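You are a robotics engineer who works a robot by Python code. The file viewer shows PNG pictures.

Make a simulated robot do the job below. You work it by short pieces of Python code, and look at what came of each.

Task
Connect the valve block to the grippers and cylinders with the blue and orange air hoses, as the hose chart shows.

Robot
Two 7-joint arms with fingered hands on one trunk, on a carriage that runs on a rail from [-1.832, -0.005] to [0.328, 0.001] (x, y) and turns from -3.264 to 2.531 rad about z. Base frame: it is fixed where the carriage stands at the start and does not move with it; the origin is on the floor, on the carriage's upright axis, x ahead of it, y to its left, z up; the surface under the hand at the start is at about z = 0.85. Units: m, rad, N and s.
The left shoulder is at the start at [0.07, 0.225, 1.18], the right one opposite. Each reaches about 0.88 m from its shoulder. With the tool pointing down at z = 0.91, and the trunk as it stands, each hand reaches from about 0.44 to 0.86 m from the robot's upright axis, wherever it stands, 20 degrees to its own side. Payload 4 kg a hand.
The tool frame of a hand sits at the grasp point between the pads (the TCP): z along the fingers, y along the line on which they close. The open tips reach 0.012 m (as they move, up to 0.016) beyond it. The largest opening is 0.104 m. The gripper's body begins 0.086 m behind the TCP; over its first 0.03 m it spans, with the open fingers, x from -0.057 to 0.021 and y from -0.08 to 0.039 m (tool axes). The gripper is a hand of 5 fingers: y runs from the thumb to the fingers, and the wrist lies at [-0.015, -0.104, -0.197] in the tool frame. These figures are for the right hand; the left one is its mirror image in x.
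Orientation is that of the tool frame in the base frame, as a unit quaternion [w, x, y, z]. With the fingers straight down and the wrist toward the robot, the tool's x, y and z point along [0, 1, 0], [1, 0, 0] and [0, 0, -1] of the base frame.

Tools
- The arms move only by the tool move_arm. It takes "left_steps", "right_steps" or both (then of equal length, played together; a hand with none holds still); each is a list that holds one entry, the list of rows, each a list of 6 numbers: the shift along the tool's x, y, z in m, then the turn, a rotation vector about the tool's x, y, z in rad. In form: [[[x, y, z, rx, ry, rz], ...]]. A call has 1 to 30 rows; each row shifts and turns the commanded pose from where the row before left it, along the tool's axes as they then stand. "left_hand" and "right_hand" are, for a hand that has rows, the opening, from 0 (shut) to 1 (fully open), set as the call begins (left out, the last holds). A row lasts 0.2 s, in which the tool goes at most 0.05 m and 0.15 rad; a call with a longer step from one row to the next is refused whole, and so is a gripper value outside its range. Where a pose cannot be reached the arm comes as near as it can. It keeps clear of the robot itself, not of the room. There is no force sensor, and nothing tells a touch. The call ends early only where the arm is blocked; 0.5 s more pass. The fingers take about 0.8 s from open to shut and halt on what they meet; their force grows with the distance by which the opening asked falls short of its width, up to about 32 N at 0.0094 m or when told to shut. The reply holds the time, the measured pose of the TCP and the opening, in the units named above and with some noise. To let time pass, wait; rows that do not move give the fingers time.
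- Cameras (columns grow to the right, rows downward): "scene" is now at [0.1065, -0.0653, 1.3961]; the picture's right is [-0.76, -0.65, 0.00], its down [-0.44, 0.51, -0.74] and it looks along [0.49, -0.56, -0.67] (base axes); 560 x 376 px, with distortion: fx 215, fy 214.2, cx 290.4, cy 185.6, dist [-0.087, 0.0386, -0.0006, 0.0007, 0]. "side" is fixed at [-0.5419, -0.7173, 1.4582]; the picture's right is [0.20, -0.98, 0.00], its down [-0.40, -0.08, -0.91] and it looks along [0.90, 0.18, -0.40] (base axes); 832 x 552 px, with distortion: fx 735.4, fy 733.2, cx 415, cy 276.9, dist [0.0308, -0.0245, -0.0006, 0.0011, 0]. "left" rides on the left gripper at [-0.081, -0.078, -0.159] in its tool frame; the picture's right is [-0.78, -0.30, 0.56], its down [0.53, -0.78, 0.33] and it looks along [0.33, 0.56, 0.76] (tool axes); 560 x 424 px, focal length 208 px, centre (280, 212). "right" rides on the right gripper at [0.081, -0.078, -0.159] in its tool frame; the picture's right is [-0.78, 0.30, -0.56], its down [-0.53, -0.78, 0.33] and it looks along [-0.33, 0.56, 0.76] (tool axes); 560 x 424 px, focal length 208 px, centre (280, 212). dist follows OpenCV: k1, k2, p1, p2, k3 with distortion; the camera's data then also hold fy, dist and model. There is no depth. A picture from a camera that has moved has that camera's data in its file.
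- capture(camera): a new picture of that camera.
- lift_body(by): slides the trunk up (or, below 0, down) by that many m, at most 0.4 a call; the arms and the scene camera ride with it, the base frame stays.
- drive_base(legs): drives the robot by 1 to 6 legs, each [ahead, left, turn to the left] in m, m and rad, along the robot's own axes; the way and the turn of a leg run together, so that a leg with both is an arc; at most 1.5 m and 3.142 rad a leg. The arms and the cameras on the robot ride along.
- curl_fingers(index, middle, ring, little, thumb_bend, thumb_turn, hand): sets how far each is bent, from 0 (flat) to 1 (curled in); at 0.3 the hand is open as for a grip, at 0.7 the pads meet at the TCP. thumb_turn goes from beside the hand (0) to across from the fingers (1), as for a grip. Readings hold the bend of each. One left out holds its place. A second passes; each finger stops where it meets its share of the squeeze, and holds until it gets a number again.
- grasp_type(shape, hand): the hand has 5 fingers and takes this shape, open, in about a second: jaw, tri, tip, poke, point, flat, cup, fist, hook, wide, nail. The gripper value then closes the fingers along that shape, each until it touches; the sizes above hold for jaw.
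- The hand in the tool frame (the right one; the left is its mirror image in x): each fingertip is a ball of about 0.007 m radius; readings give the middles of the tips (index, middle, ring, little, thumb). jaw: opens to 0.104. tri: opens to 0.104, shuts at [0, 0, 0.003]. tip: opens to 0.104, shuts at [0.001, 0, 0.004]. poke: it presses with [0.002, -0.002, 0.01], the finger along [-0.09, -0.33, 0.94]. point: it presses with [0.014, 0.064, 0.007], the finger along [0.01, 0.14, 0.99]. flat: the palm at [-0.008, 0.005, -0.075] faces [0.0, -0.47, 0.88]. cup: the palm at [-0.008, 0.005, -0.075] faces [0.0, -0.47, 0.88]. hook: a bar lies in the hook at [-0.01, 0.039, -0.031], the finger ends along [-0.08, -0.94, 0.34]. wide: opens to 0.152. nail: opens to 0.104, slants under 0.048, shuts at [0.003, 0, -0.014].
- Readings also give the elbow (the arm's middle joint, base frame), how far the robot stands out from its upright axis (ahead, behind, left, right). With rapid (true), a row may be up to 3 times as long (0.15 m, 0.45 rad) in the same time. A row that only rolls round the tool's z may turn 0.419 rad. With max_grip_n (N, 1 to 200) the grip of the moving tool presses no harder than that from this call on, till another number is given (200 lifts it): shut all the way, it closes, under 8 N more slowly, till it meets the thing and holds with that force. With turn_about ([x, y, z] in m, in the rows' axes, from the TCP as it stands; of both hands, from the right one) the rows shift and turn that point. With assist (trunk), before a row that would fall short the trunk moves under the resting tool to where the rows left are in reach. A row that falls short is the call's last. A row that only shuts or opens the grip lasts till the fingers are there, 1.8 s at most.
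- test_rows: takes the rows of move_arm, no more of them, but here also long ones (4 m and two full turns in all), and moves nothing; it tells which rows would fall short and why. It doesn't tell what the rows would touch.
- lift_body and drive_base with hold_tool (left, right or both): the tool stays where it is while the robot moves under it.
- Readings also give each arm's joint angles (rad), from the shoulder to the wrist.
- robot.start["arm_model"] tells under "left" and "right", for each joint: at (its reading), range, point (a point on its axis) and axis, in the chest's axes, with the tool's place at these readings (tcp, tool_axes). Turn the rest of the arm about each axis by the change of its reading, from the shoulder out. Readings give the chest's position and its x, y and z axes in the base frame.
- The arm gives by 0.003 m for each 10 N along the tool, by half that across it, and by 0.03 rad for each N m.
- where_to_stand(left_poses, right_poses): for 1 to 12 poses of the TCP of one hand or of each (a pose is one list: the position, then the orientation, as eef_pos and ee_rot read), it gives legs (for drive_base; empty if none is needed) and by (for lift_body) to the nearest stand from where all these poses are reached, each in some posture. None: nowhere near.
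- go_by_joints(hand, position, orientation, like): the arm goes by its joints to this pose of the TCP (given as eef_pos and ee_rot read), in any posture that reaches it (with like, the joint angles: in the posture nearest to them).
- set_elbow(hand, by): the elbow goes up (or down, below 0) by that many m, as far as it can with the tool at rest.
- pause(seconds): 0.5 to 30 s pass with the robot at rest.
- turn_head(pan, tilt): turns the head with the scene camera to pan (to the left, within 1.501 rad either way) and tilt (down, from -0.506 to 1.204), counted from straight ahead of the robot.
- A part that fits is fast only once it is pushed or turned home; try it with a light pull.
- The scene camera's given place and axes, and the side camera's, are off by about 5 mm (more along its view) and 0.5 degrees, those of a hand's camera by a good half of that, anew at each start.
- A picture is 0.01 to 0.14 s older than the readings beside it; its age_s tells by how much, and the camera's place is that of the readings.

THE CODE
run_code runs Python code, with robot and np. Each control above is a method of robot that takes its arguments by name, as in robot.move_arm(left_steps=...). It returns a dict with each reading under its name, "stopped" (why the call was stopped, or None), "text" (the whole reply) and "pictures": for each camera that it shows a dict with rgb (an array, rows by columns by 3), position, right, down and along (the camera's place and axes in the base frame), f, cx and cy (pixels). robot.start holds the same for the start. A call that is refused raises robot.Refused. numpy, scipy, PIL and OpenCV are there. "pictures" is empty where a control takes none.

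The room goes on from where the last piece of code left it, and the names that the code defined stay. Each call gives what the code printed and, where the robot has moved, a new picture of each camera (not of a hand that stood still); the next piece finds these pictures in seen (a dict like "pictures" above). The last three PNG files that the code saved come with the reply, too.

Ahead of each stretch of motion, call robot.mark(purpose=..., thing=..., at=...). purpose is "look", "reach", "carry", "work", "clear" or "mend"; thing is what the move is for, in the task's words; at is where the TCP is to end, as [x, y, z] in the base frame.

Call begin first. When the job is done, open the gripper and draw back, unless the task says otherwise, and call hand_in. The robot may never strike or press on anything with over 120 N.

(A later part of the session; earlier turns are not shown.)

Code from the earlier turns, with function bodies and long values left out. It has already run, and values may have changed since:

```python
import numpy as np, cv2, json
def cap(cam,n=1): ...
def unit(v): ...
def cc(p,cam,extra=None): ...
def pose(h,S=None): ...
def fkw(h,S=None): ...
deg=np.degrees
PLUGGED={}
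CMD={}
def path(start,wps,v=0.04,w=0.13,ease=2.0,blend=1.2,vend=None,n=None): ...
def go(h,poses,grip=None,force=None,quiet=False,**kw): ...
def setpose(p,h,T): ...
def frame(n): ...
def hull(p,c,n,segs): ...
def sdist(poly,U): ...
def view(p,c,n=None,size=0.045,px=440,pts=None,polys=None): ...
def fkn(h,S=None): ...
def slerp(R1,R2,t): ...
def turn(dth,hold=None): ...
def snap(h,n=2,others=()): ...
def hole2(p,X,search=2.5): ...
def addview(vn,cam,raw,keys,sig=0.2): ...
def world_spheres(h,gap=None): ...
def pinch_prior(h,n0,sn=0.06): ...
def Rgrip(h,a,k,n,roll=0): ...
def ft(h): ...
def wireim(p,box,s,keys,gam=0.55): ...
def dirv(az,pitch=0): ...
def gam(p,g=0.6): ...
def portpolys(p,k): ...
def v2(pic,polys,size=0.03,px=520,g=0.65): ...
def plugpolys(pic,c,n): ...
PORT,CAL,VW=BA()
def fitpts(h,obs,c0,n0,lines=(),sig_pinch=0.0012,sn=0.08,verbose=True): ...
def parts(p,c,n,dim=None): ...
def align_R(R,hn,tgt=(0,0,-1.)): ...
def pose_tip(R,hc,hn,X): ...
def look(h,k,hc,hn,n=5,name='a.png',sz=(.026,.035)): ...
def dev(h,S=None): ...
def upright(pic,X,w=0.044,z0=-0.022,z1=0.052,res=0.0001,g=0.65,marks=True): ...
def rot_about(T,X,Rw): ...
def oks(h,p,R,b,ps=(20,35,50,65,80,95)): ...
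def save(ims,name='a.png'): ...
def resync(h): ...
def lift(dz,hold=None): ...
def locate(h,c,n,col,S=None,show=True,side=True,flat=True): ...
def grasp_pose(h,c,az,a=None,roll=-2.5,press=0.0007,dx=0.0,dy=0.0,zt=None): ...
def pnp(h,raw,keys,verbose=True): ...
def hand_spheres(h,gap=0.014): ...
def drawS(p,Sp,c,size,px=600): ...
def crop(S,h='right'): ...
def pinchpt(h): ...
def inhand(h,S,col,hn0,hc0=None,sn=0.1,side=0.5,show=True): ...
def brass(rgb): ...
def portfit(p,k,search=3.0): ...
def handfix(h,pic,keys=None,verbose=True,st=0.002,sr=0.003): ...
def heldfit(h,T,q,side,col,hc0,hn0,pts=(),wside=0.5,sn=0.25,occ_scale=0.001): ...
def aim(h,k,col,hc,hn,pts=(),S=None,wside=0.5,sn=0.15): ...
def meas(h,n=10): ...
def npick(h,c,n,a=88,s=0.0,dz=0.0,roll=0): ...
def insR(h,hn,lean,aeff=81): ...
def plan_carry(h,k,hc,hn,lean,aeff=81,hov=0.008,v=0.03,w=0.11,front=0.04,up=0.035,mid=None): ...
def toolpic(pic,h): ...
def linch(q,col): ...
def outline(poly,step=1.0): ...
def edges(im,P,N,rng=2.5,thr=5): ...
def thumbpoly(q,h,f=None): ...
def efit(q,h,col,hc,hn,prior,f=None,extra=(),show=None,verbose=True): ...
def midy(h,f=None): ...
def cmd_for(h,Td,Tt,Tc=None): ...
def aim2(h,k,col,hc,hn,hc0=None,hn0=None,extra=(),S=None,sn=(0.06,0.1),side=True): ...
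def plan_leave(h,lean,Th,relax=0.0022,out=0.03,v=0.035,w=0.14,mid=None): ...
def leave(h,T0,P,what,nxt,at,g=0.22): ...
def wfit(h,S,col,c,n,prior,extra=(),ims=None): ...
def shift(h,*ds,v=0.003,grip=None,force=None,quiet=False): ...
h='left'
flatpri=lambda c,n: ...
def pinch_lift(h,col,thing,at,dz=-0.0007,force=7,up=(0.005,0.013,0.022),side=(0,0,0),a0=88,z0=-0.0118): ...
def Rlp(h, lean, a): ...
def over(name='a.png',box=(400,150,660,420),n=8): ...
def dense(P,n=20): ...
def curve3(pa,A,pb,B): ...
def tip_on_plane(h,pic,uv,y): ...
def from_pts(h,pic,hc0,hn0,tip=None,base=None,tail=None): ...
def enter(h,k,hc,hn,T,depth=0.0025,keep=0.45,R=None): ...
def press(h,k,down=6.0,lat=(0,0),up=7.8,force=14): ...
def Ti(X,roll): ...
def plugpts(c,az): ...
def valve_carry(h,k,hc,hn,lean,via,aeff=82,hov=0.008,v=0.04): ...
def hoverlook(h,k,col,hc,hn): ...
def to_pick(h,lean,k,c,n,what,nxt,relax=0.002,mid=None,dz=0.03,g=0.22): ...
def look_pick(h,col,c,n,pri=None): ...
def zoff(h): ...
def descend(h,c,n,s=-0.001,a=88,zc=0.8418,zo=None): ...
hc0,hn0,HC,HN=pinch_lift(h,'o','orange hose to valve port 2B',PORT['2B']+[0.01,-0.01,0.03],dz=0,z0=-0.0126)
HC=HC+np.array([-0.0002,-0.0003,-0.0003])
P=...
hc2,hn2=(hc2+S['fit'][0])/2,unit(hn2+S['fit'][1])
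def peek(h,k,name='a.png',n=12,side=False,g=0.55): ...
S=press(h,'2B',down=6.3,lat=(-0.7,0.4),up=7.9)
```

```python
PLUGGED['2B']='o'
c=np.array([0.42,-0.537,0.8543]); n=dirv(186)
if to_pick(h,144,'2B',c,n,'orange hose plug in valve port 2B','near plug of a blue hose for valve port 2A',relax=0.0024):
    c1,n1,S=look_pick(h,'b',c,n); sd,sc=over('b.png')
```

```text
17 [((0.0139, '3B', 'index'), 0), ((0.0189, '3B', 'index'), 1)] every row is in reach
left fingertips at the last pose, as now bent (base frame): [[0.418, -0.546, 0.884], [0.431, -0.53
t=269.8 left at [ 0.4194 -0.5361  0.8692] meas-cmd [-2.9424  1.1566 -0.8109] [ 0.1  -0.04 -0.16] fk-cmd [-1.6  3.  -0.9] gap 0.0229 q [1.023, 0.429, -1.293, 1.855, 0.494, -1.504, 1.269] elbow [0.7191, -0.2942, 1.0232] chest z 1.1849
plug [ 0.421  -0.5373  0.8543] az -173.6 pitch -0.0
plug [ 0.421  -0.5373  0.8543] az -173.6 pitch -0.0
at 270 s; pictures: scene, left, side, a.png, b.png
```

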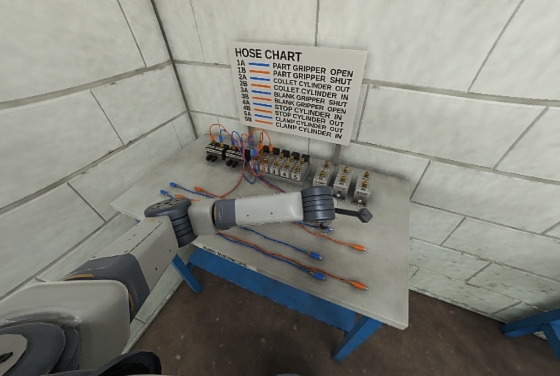

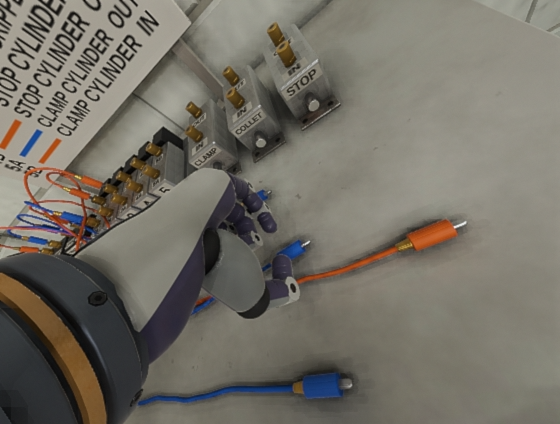

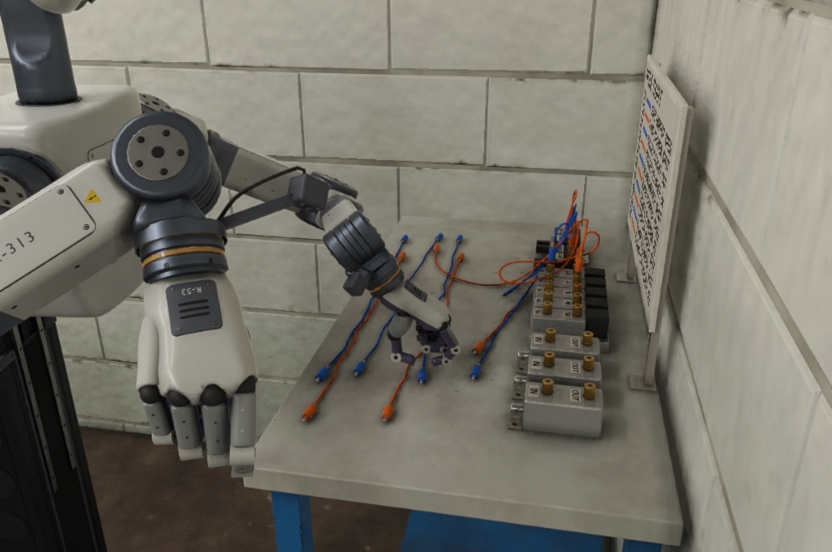

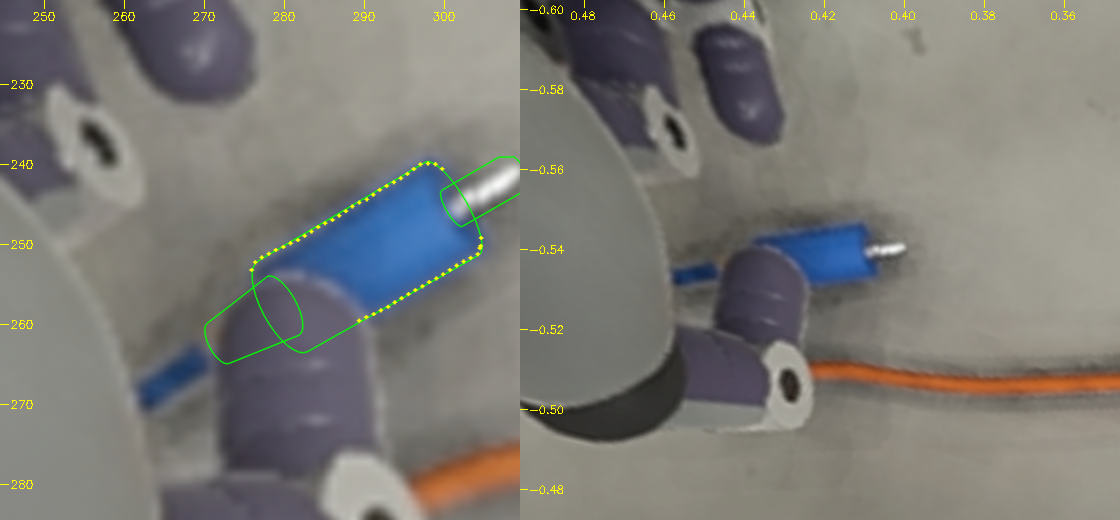

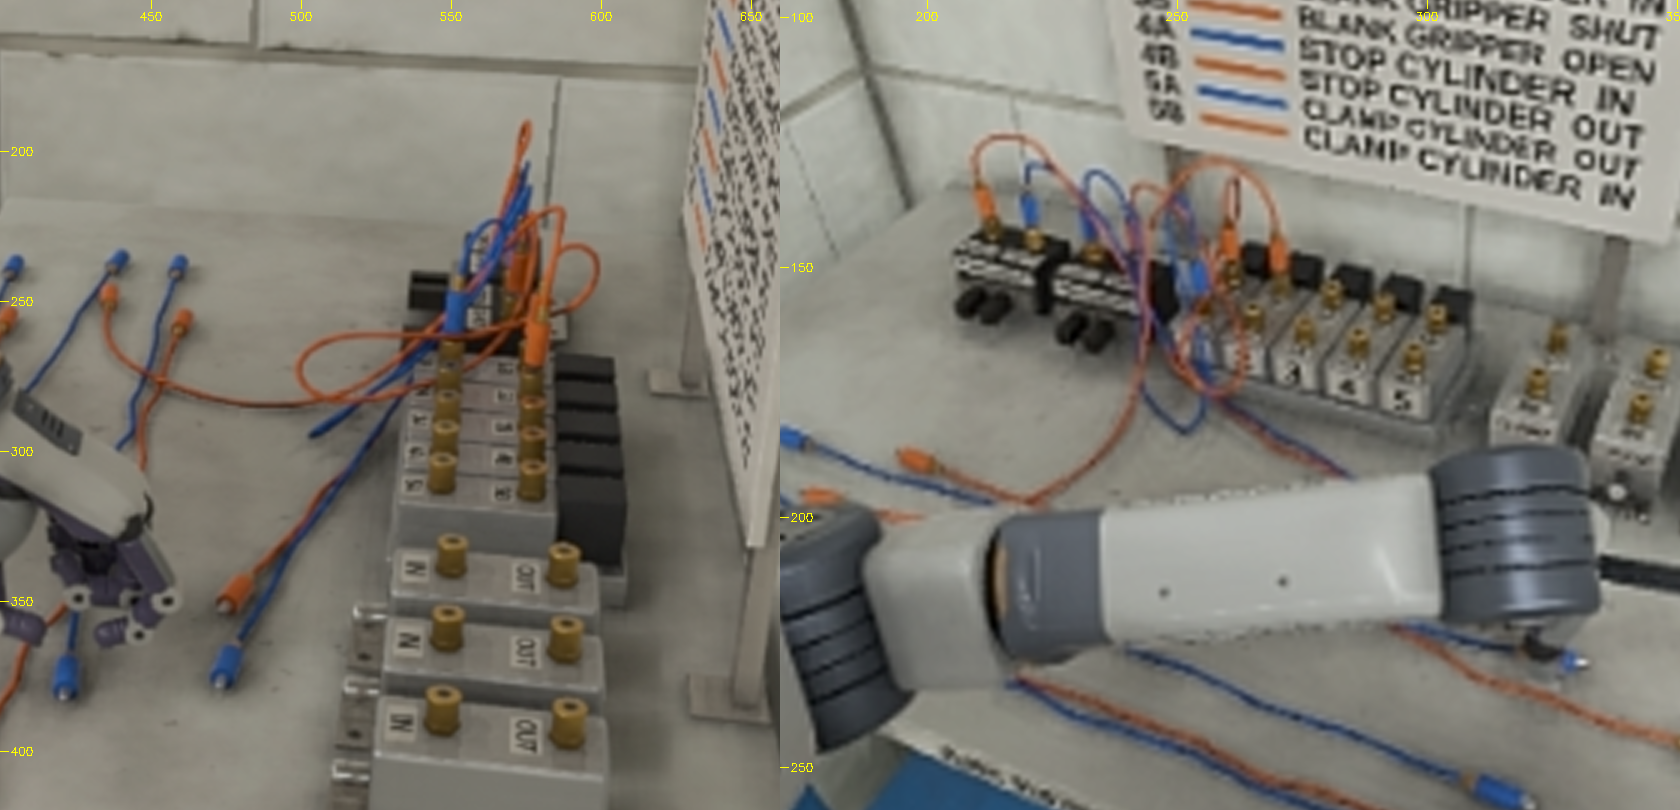

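```python
descend(h,c1+[0.0003,-0.002,0],n1,zc=0.8415)
hc0,hn0,HC,HN=pinch_lift(h,'b','blue hose to valve port 2A',PORT['2A']+[0.01,-0.01,0.03],dz=0,z0=-0.0126)
```

```text
t=270.9 left at [ 0.4226 -0.5381  0.8423] meas-cmd [-2.0574  1.3393  0.1977] [-0.   -0.05 -0.12] fk-cmd [-1.2  0.1  0.8] gap 0.0232 q [1.0, 0.431, -1.33, 1.813, 0.461, -1.449, 1.29] elbow [0.7215, -0.2902, 1.0188] chest z 1.1847
t=273.1 left at [ 0.4223 -0.5381  0.8423] meas-cmd [-2.3574  1.3393  0.1977] [-0.12 -0.05 -0.12] fk-cmd [-1.2 -0.2  1. ] gap 0.0069 q [1.0, 0.431, -1.33, 1.813, 0.459, -1.449, 1.29] elbow [0.7177, -0.2904, 1.0177] chest z 1.1847
 tips idx [ -2.5   8.9 -14.2] mid [  7.7  -3.4 -57.4] thumb [ -2.8 -13.4 -15. ] bend [0.75, 1.0, 1.0, 1.0, 0.5, 1.0]
 in hand mm [ -4.7  -1.3 -13.2] n [-0.999 -0.016  0.04 ] a 87.7 tip [-27.2  -1.6 -12.3] fat [-0.23  0.05] pts 48 7 rms 0.18
t=274.1 left at [ 0.4219 -0.5378  0.8637] meas-cmd [-2.7574  1.6393 -0.4023] [-0.   -0.05 -0.12] fk-cmd [-0.8 -0.1 -0.7] gap 0.0068 q [1.025, 0.433, -1.306, 1.841, 0.49, -1.489, 1.278] elbow [0.7208, -0.297, 1.0224] chest z 1.1846
 tips idx [ -3.1   9.9 -13.4] mid [  8.7  -2.1 -58.7] thumb [ -2.2 -13.  -15.4] bend [0.74, 1.0, 1.0, 1.0, 0.5, 1.0]
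 in hand mm [ -4.8  -1.3 -13. ] n [-0.999 -0.022  0.041] a 87.6 tip [-27.2  -1.8 -12.1] fat [-0.34 -0.05] pts 48 6 rms 0.14
at 274 s; pictures: scene, left, side, a.png
```

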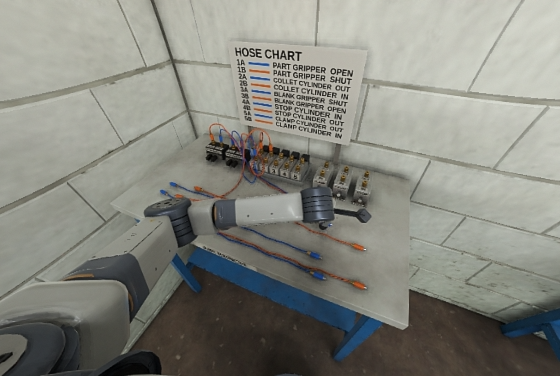

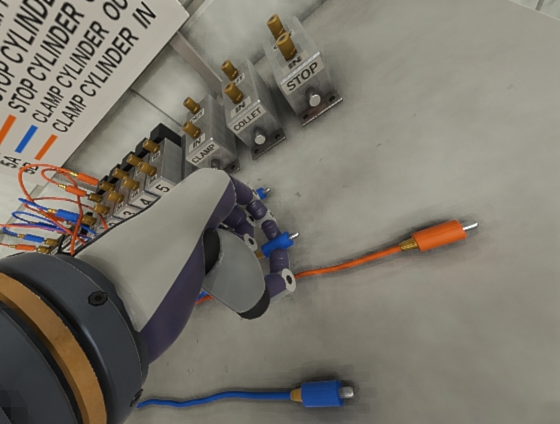

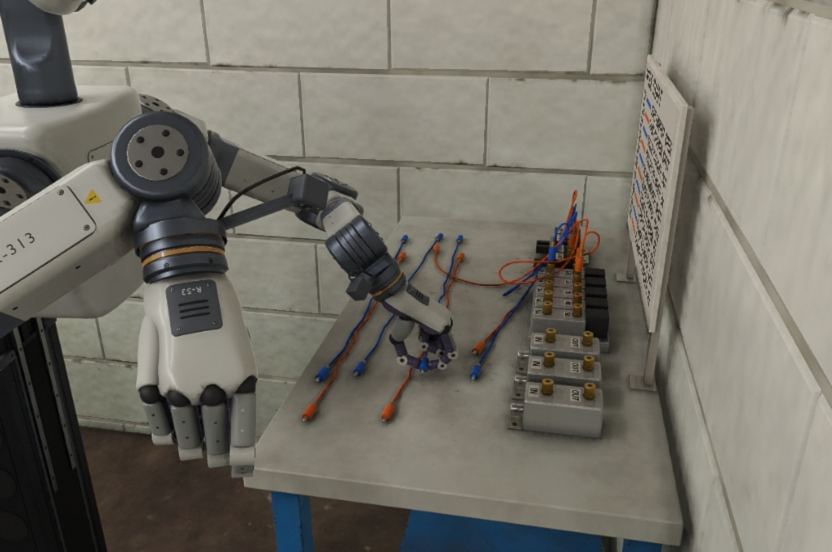

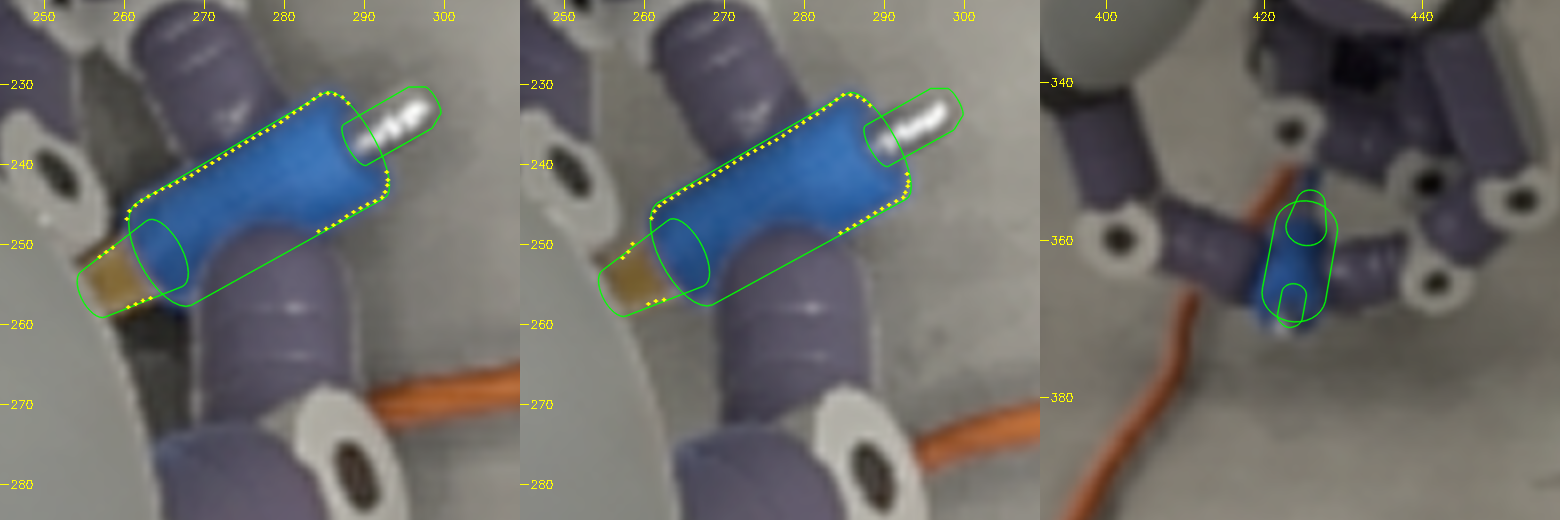

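```python
P=valve_carry(h,'2A',HC,HN,148,[(np.array([0.46,-0.54,0.93]),Rlp(h,184,12)),(np.array([0.60,-0.57,1.0]),Rlp(h,175,42)),(np.array([0.71,-0.63,1.035]),Rlp(h,158,70))],aeff=81)
go(h,P,grip=0,force=8); ft(h)
S=hoverlook(h,'2A','b',HC,HN); sd,sc=over('b.png')
```

```text
seat [(0.0102, '3A', 'index'), (0.011, 'table', 'cam'), (0.0152, '3B', 'index'), (0.0155, '2B', 'index')]
22 rows; clearance [((0.018, '2B', 'index'), 21), ((0.019, '2B', 'index'), 20), ((0.0228, '2B', 'index'), 19)]
every row is in reach
left fingertips at the last pose, as now bent (base frame): [[0.709, -0.726, 0.952], [0.678, -0.692, 0.97], [0.675, -0.688, 0.988], [0.674, -0.685, 1.0], [0.719, -0.705, 0.953]]
t=278.7 left at [ 0.7259 -0.7253  0.9541] meas-cmd [-0.8089 -0.3526  1.7735] [-0.15  0.21 -0.12] fk-cmd [-1.1  1.5 -0. ] gap 0.0059 q [1.356, 0.644, -1.81, 1.393, -0.225, -1.021, 0.504] elbow [0.7817, -0.2868, 1.1191] chest z 1.1844
 tips idx [ -3.8   9.1 -12.8] mid [  8.7  -2.1 -58.7] thumb [ -4.1 -13.3 -14.7] bend [0.75, 1.0, 1.0, 1.0, 0.5, 1.0]
handfix [-1.7  1.4  0.4] [-0.27  0.01  0.05] [('2A', [0.5, -0.2]), ('3A', [0.4, -0.3]), ('4A', [0.7, -0.3]), ('5A', [-0.2, -0.7]), ('2B', [-0.7, 0.4]), ('3B', [-0.7, 0.2]), ('5B', [-0.2, 1.1])]
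 in hand mm [ -4.8  -1.4 -12. ] n [-0.991 -0.02  -0.129] a 97.4 tip [-27.1  -1.8 -14.9] fat [ 0.15 -0.47] pts 43 3 rms 0.54
 fit tip px [297.5 231.2]
at 279 s; pictures: scene, left, side, a.png, b.png
```

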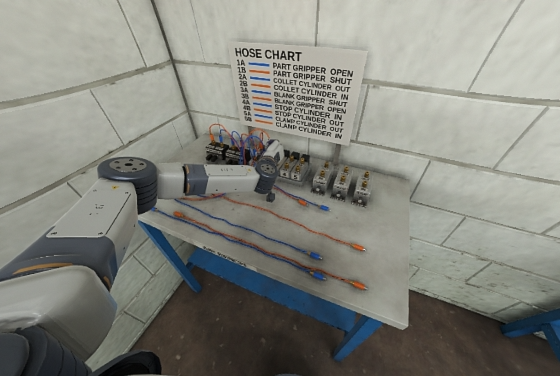

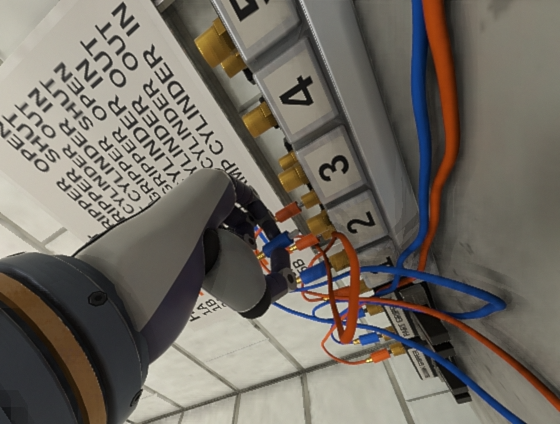

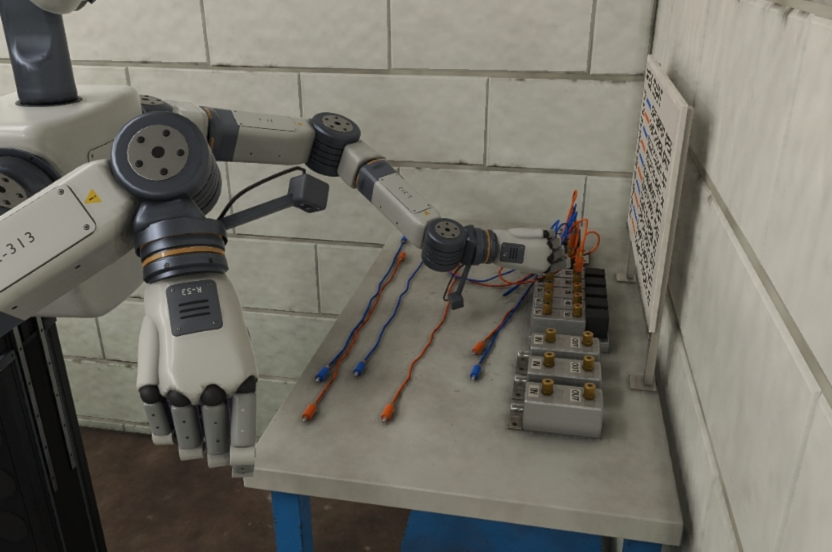

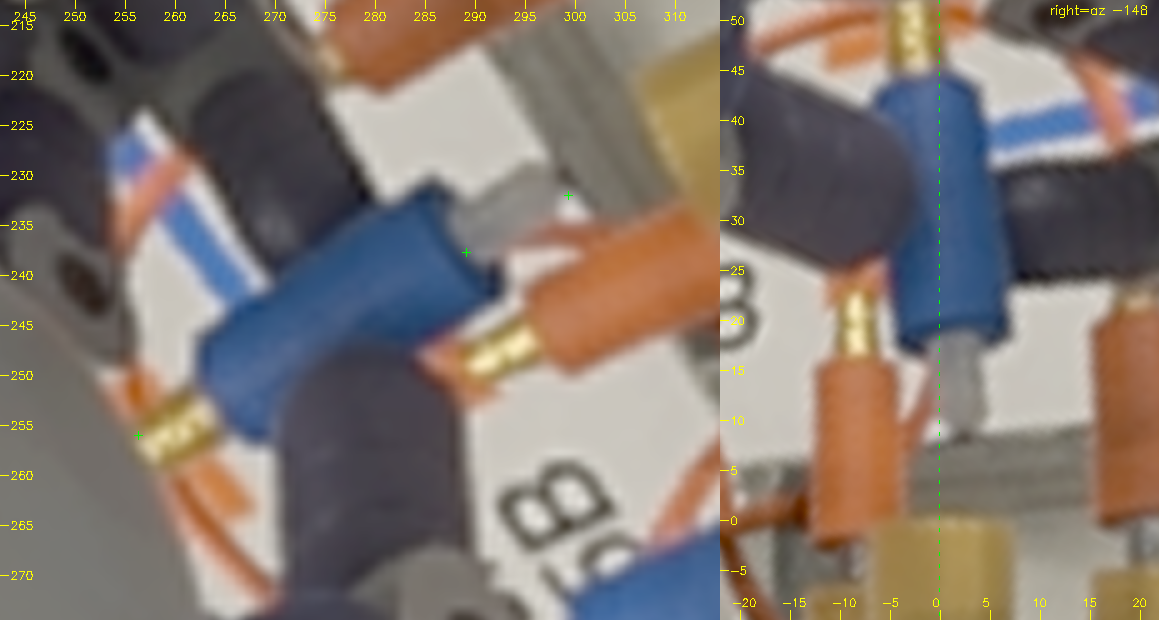

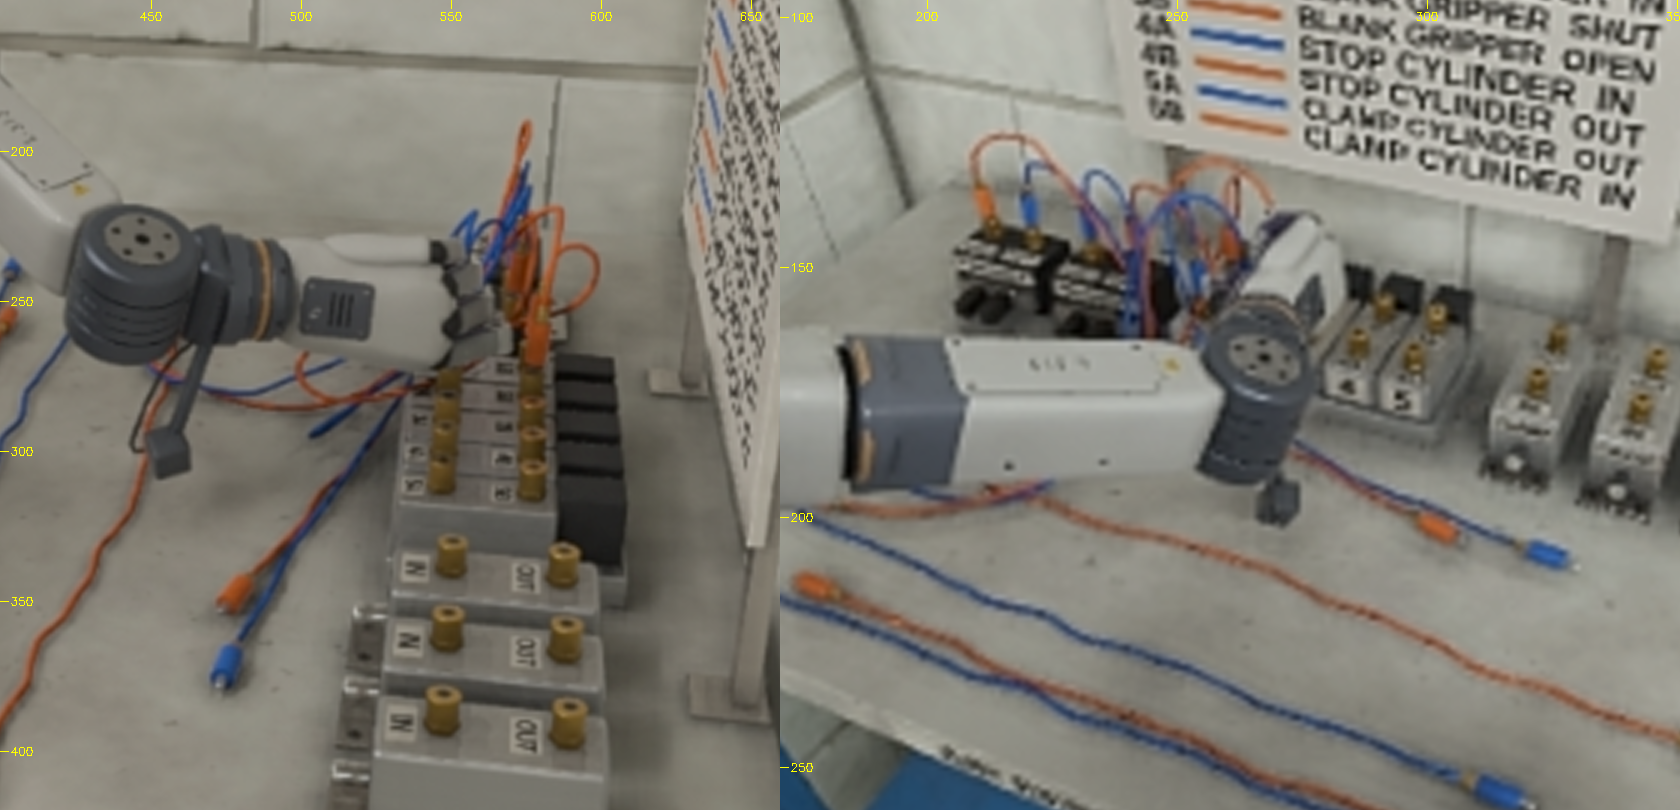

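```python
hc2,hn2=from_pts(h,S[h],HC,unit(HN+[0,0.03,0]),(298.4,230.3),(288.8,235.8),(256.8,257.6))
robot.mark(purpose='work',thing='blue hose plug into valve port 2A',at=[0.725,-0.724,0.936])
enter(h,'2A',hc2,hn2,S['T'],keep=0.35); S=peek(h,'2A')
```

```text
in hand [ -5.6  -1.3 -13.1] [-0.999  0.007 -0.044] a 92.5 len err mm 1.9
 tip-port [-3.9  1.8  7.8] tilt 11.6 az 158.0
t=280.5 left at [ 0.7279 -0.7246  0.9424] meas-cmd [0.2822 0.8943 1.1781] [-0.04  0.01 -0.13] fk-cmd [-0.2  1.2  1.1] gap 0.0064 q [1.335, 0.635, -1.808, 1.368, -0.248, -1.014, 0.522] elbow [0.7807, -0.2864, 1.1134] chest z 1.1844
 handfix [-1.4  1.5  1. ]
at 281 s; pictures: scene, left, side, a.png
```

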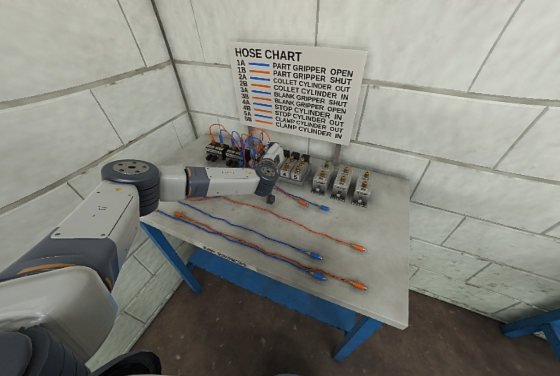

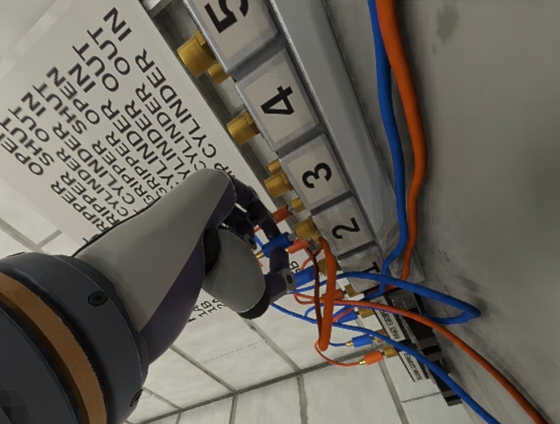

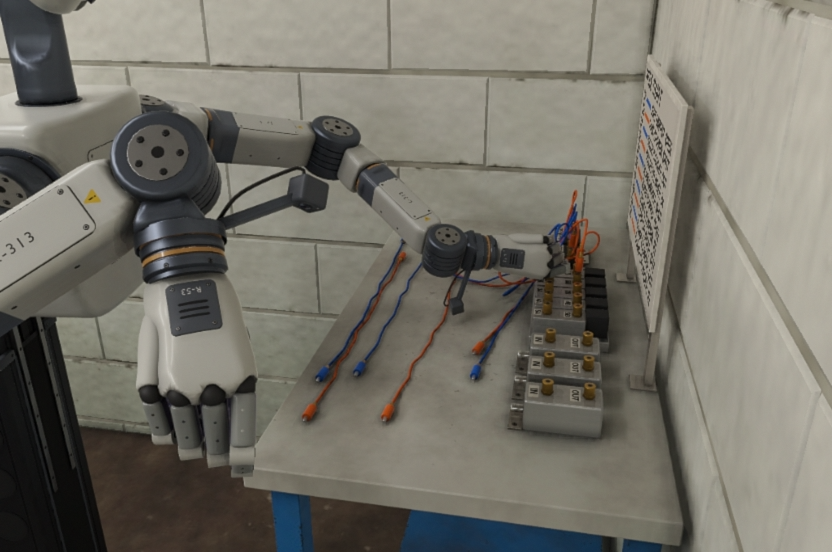

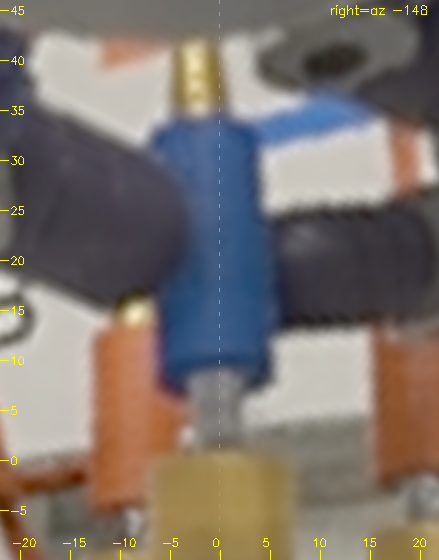

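```python
S=press(h,'2A',down=6.6,lat=(-1.1,-0.4),up=7.7)
```

```text
t=281.5 left at [ 0.7264 -0.7253  0.9388] meas-cmd [-0.1178  0.5943  4.1781] [-0.2  -0.03  0.05] fk-cmd [-1.3  0.3  5.6] gap 0.006 q [1.325, 0.628, -1.805, 1.356, -0.258, -1.012, 0.531] elbow [0.778, -0.2922, 1.1106] chest z 1.186
 handfix [-1.2  1.4  4.7]
t=282.4 left at [ 0.7258 -0.7241  0.9408] meas-cmd [-0.7178  1.7943 -1.5219] [ 0.08  0.14 -0.22] fk-cmd [-1.3 -0.   0.1] gap 0.0059 q [1.33, 0.632, -1.803, 1.368, -0.25, -1.016, 0.52] elbow [0.7829, -0.2897, 1.1128] chest z 1.1861
 tips idx [ -3.7   8.7 -13.1] mid [  8.   -2.4 -58.1] thumb [ -1.8 -13.6 -15.2] bend [0.75, 1.0, 1.0, 1.0, 0.5, 1.0]
 handfix [-1.7  1.8 -2.3]
at 282 s; pictures: scene, side, a.png
```

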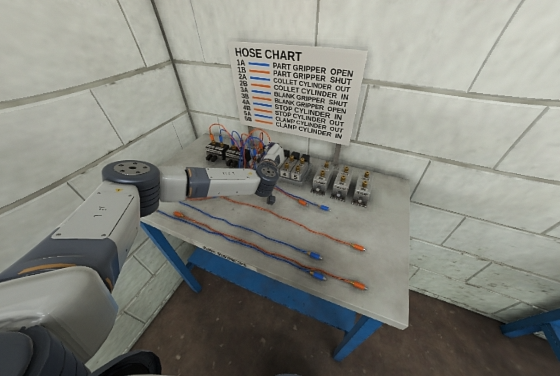

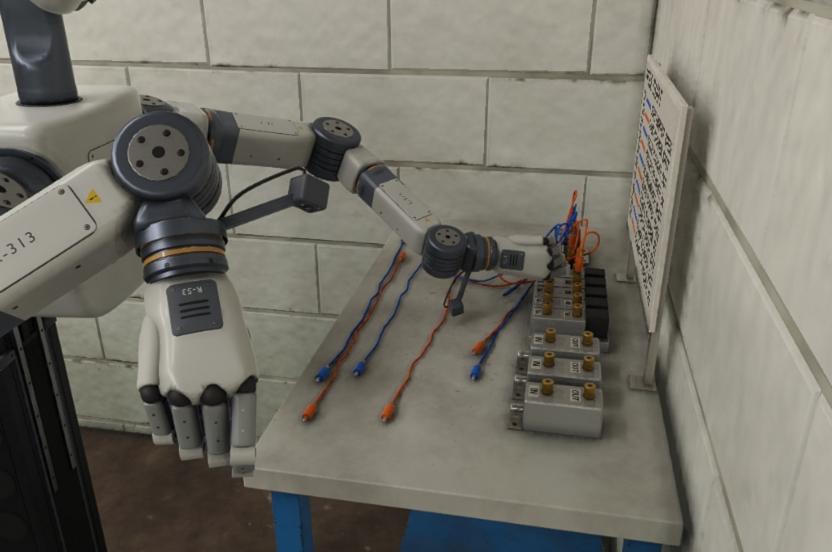

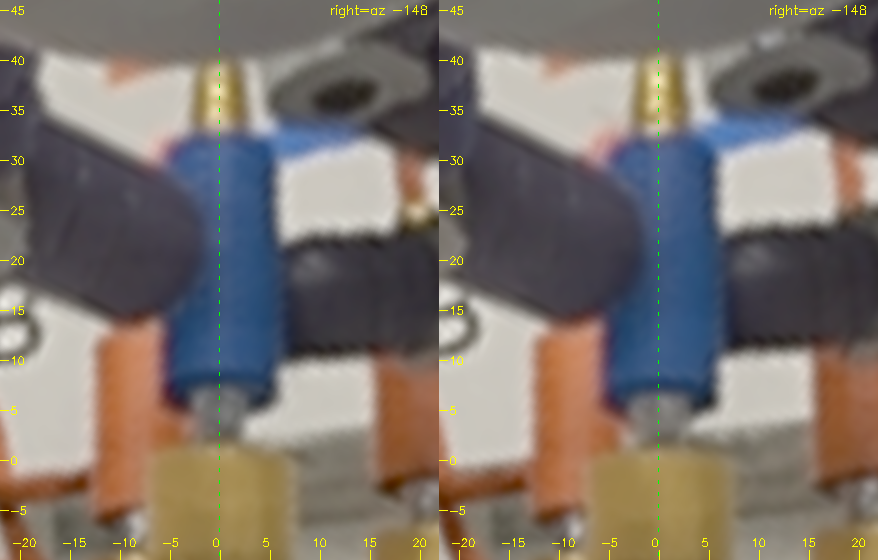

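```python
PLUGGED['2A']='b'
c=np.array([0.523,-0.606,0.8543]); n=dirv(165)
if to_pick(h,148,'2A',c,n,'blue hose plug in valve port 2A','near plug of the orange hose from BLANK GRIPPER OPEN',relax=0.0026,mid=(0.585,-0.625,0.955)):
    c1,n1,S=look_pick(h,'o',c-[0,0.003,0],dirv(168)); sd,sc=over('b.png')
```

```text
16 [((0.0131, 'table', 'cam'), 0), ((0.0179, '4A', 'index'), 1)] every row is in reach
left fingertips at the last pose, as now bent (base frame): [[0.518, -0.614, 0.883], [0.534, -0.60
t=288.0 left at [ 0.5236 -0.6067  0.8705] meas-cmd [-1.4948  0.379   0.4891] [-0.03 -0.03  0.17] fk-cmd [-1.7  1.1 -0.2] gap 0.0236 q [1.192, 0.661, -1.382, 1.609, 0.923, -0.976, 0.66] elbow [0.7852, -0.2756, 1.083] chest z 1.1846
plug [ 0.5224 -0.6111  0.8543] az 166.2 pitch 0.0
plug [ 0.5224 -0.6111  0.8543] az 166.2 pitch 0.0
at 288 s; pictures: scene, left, side, a.png, b.png
```

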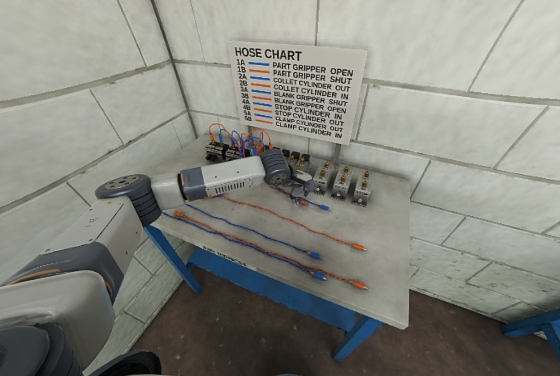

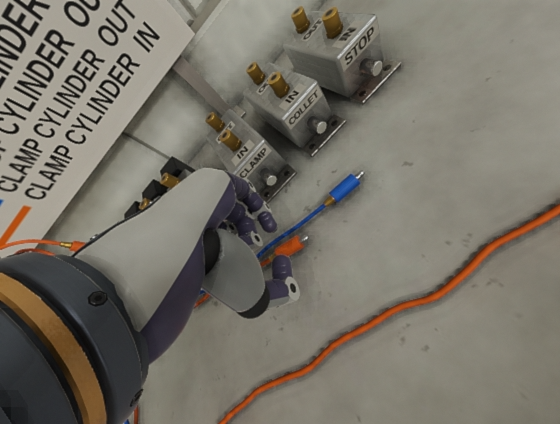

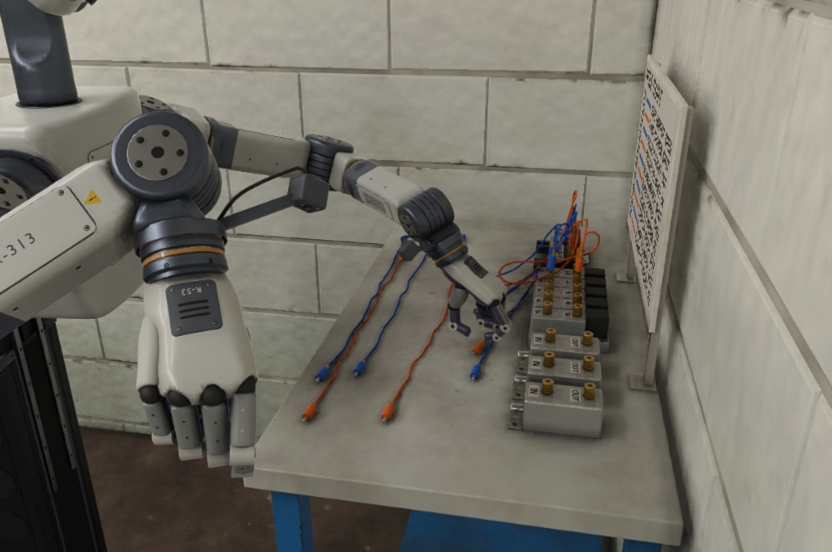

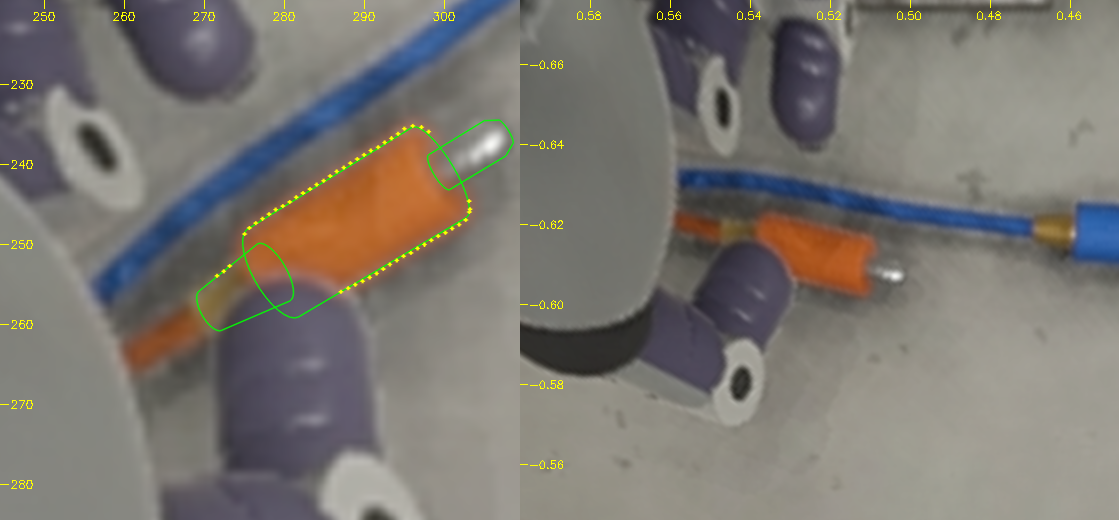

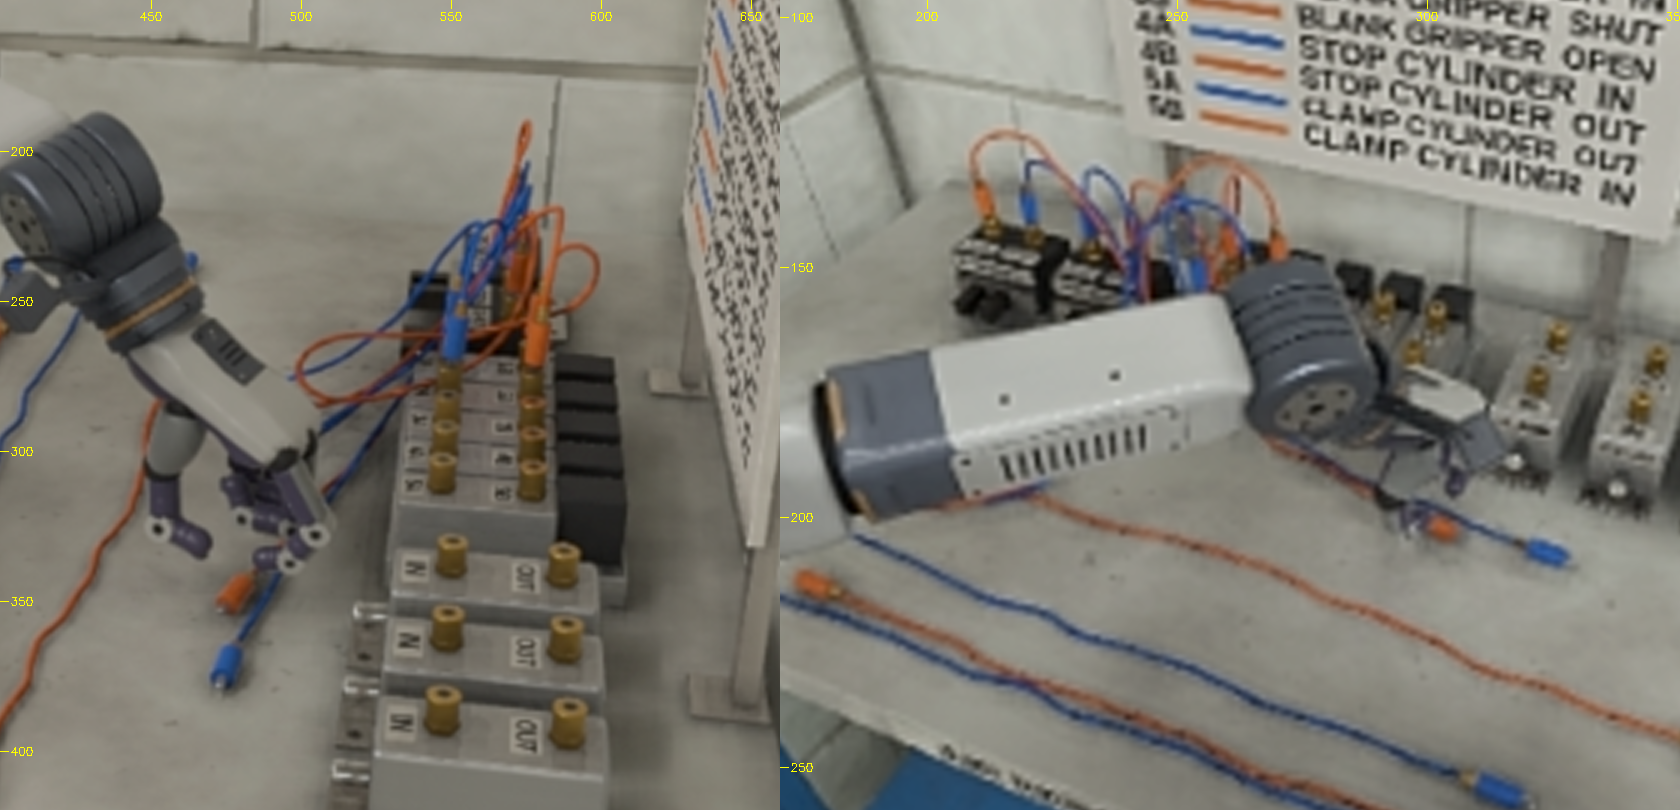

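```python
def rake(h,c,n,toward,dist=0.016,dyaw=0,off=0.004,s=-0.001,zc=0.8417,lift=0.0048):
    lat=np.cross(n,[0,0,1.]); lat*=np.sign(lat@np.array(toward)); zo=0.7*zoff(h); az=deg(np.arctan2(n[1],n[0]))
    def at(d,z,yw): T=npick(h,c+lat*d,dirv(az+yw),88,s=s); return (np.r_[T[0][:2],zc-zo+z],T[1])
    W=[at(off,0.015,0),at(off,lift,0)+(0.007,),at(off+0.55*(dist-off),lift-0.0004,dyaw*0.5)+(0.005,),at(dist,0.0003,dyaw)+(0.005,)]
    go(h,path(CMD[h],W,v=0.014,ease=0.8))
    S=snap(h,4); save([crop(S,h),view(gam(S['side'],.8),c,None,0.06,520)]); return S
S=rake(h,c1,n1,(0,1,0),dist=0.019,dyaw=-6)
```

```text
t=289.9 left at [ 0.5283 -0.5945  0.8444] meas-cmd [-1.5796 -0.258   2.507 ] [-0.38 -0.19 -0.05] fk-cmd [-1.5 -0.3  3.7] gap 0.0236 q [1.164, 0.696, -1.421, 1.613, 0.951, -0.878, 0.567] elbow [0.7942, -0.2643, 1.079] chest z 1.1855
at 290 s; pictures: scene, left, side, a.png
```

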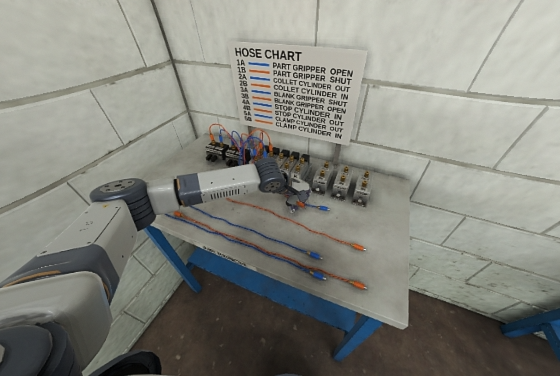

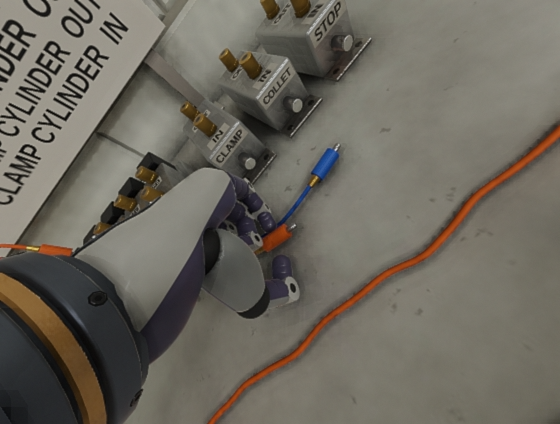

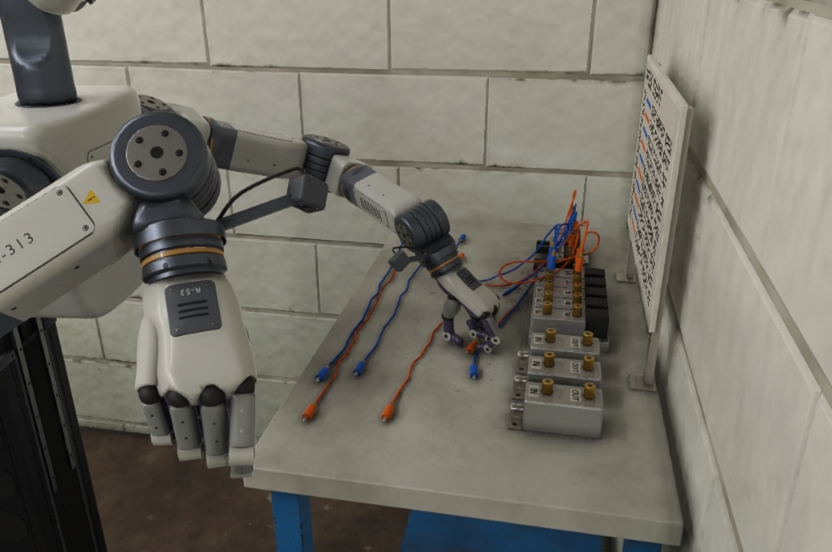

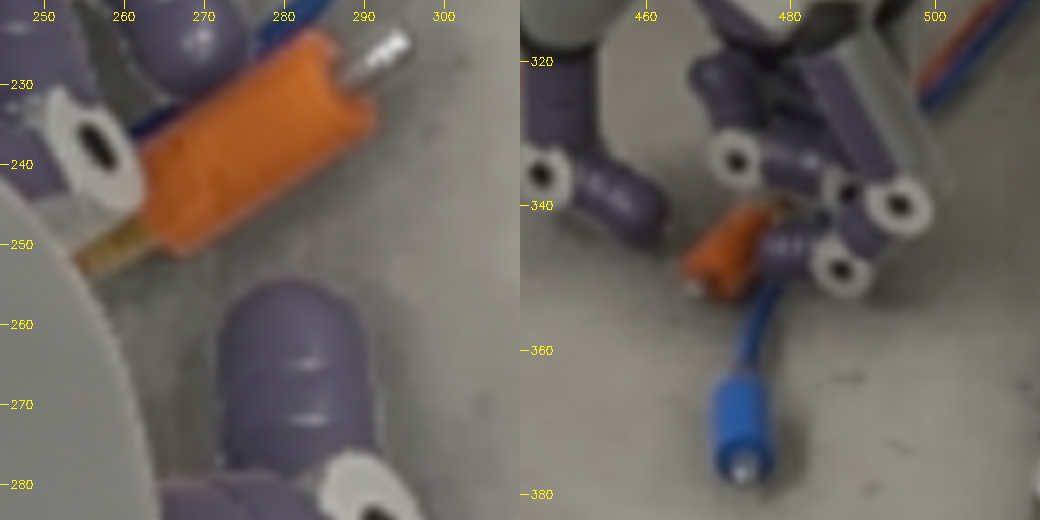

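```python
robot.mark(purpose='mend',thing='blue hose caught under the fingertip beside the orange plug',at=[0.528,-0.595,0.842])
p,R=CMD[h]; lat=-R[:,1]; print(lat)
W=[(p+[0,0,0.0014],R,0.005),(p-lat*0.015+[0,0,0.0014],R,0.006),(p-lat*0.015+[0,0,0.0085],R,0.007),(p-lat*0.008+[0,0,0.008],R,0.006),(p-lat*0.003+[0,0,0.0035],R,0.005),(p+lat*0.002+[0,0,0.0003],R,0.005)]
go(h,path(CMD[h],W,ease=0.6))
S=snap(h,4); save([crop(S,h),view(gam(S['side'],.8),c1,None,0.06,520)])
```

```text
[ 0.3379  0.9412 -0.    ]
t=292.3 left at [ 0.529  -0.5921  0.8466] meas-cmd [-1.5555  0.2596  4.407 ] [-0.38 -0.19 -0.05] fk-cmd [-1.7 -0.1  4. ] gap 0.0239 q [1.159, 0.7, -1.414, 1.621, 0.948, -0.885, 0.567] elbow [0.7948, -0.2628, 1.0794] chest z 1.1855
at 292 s; pictures: scene, side, a.png
```

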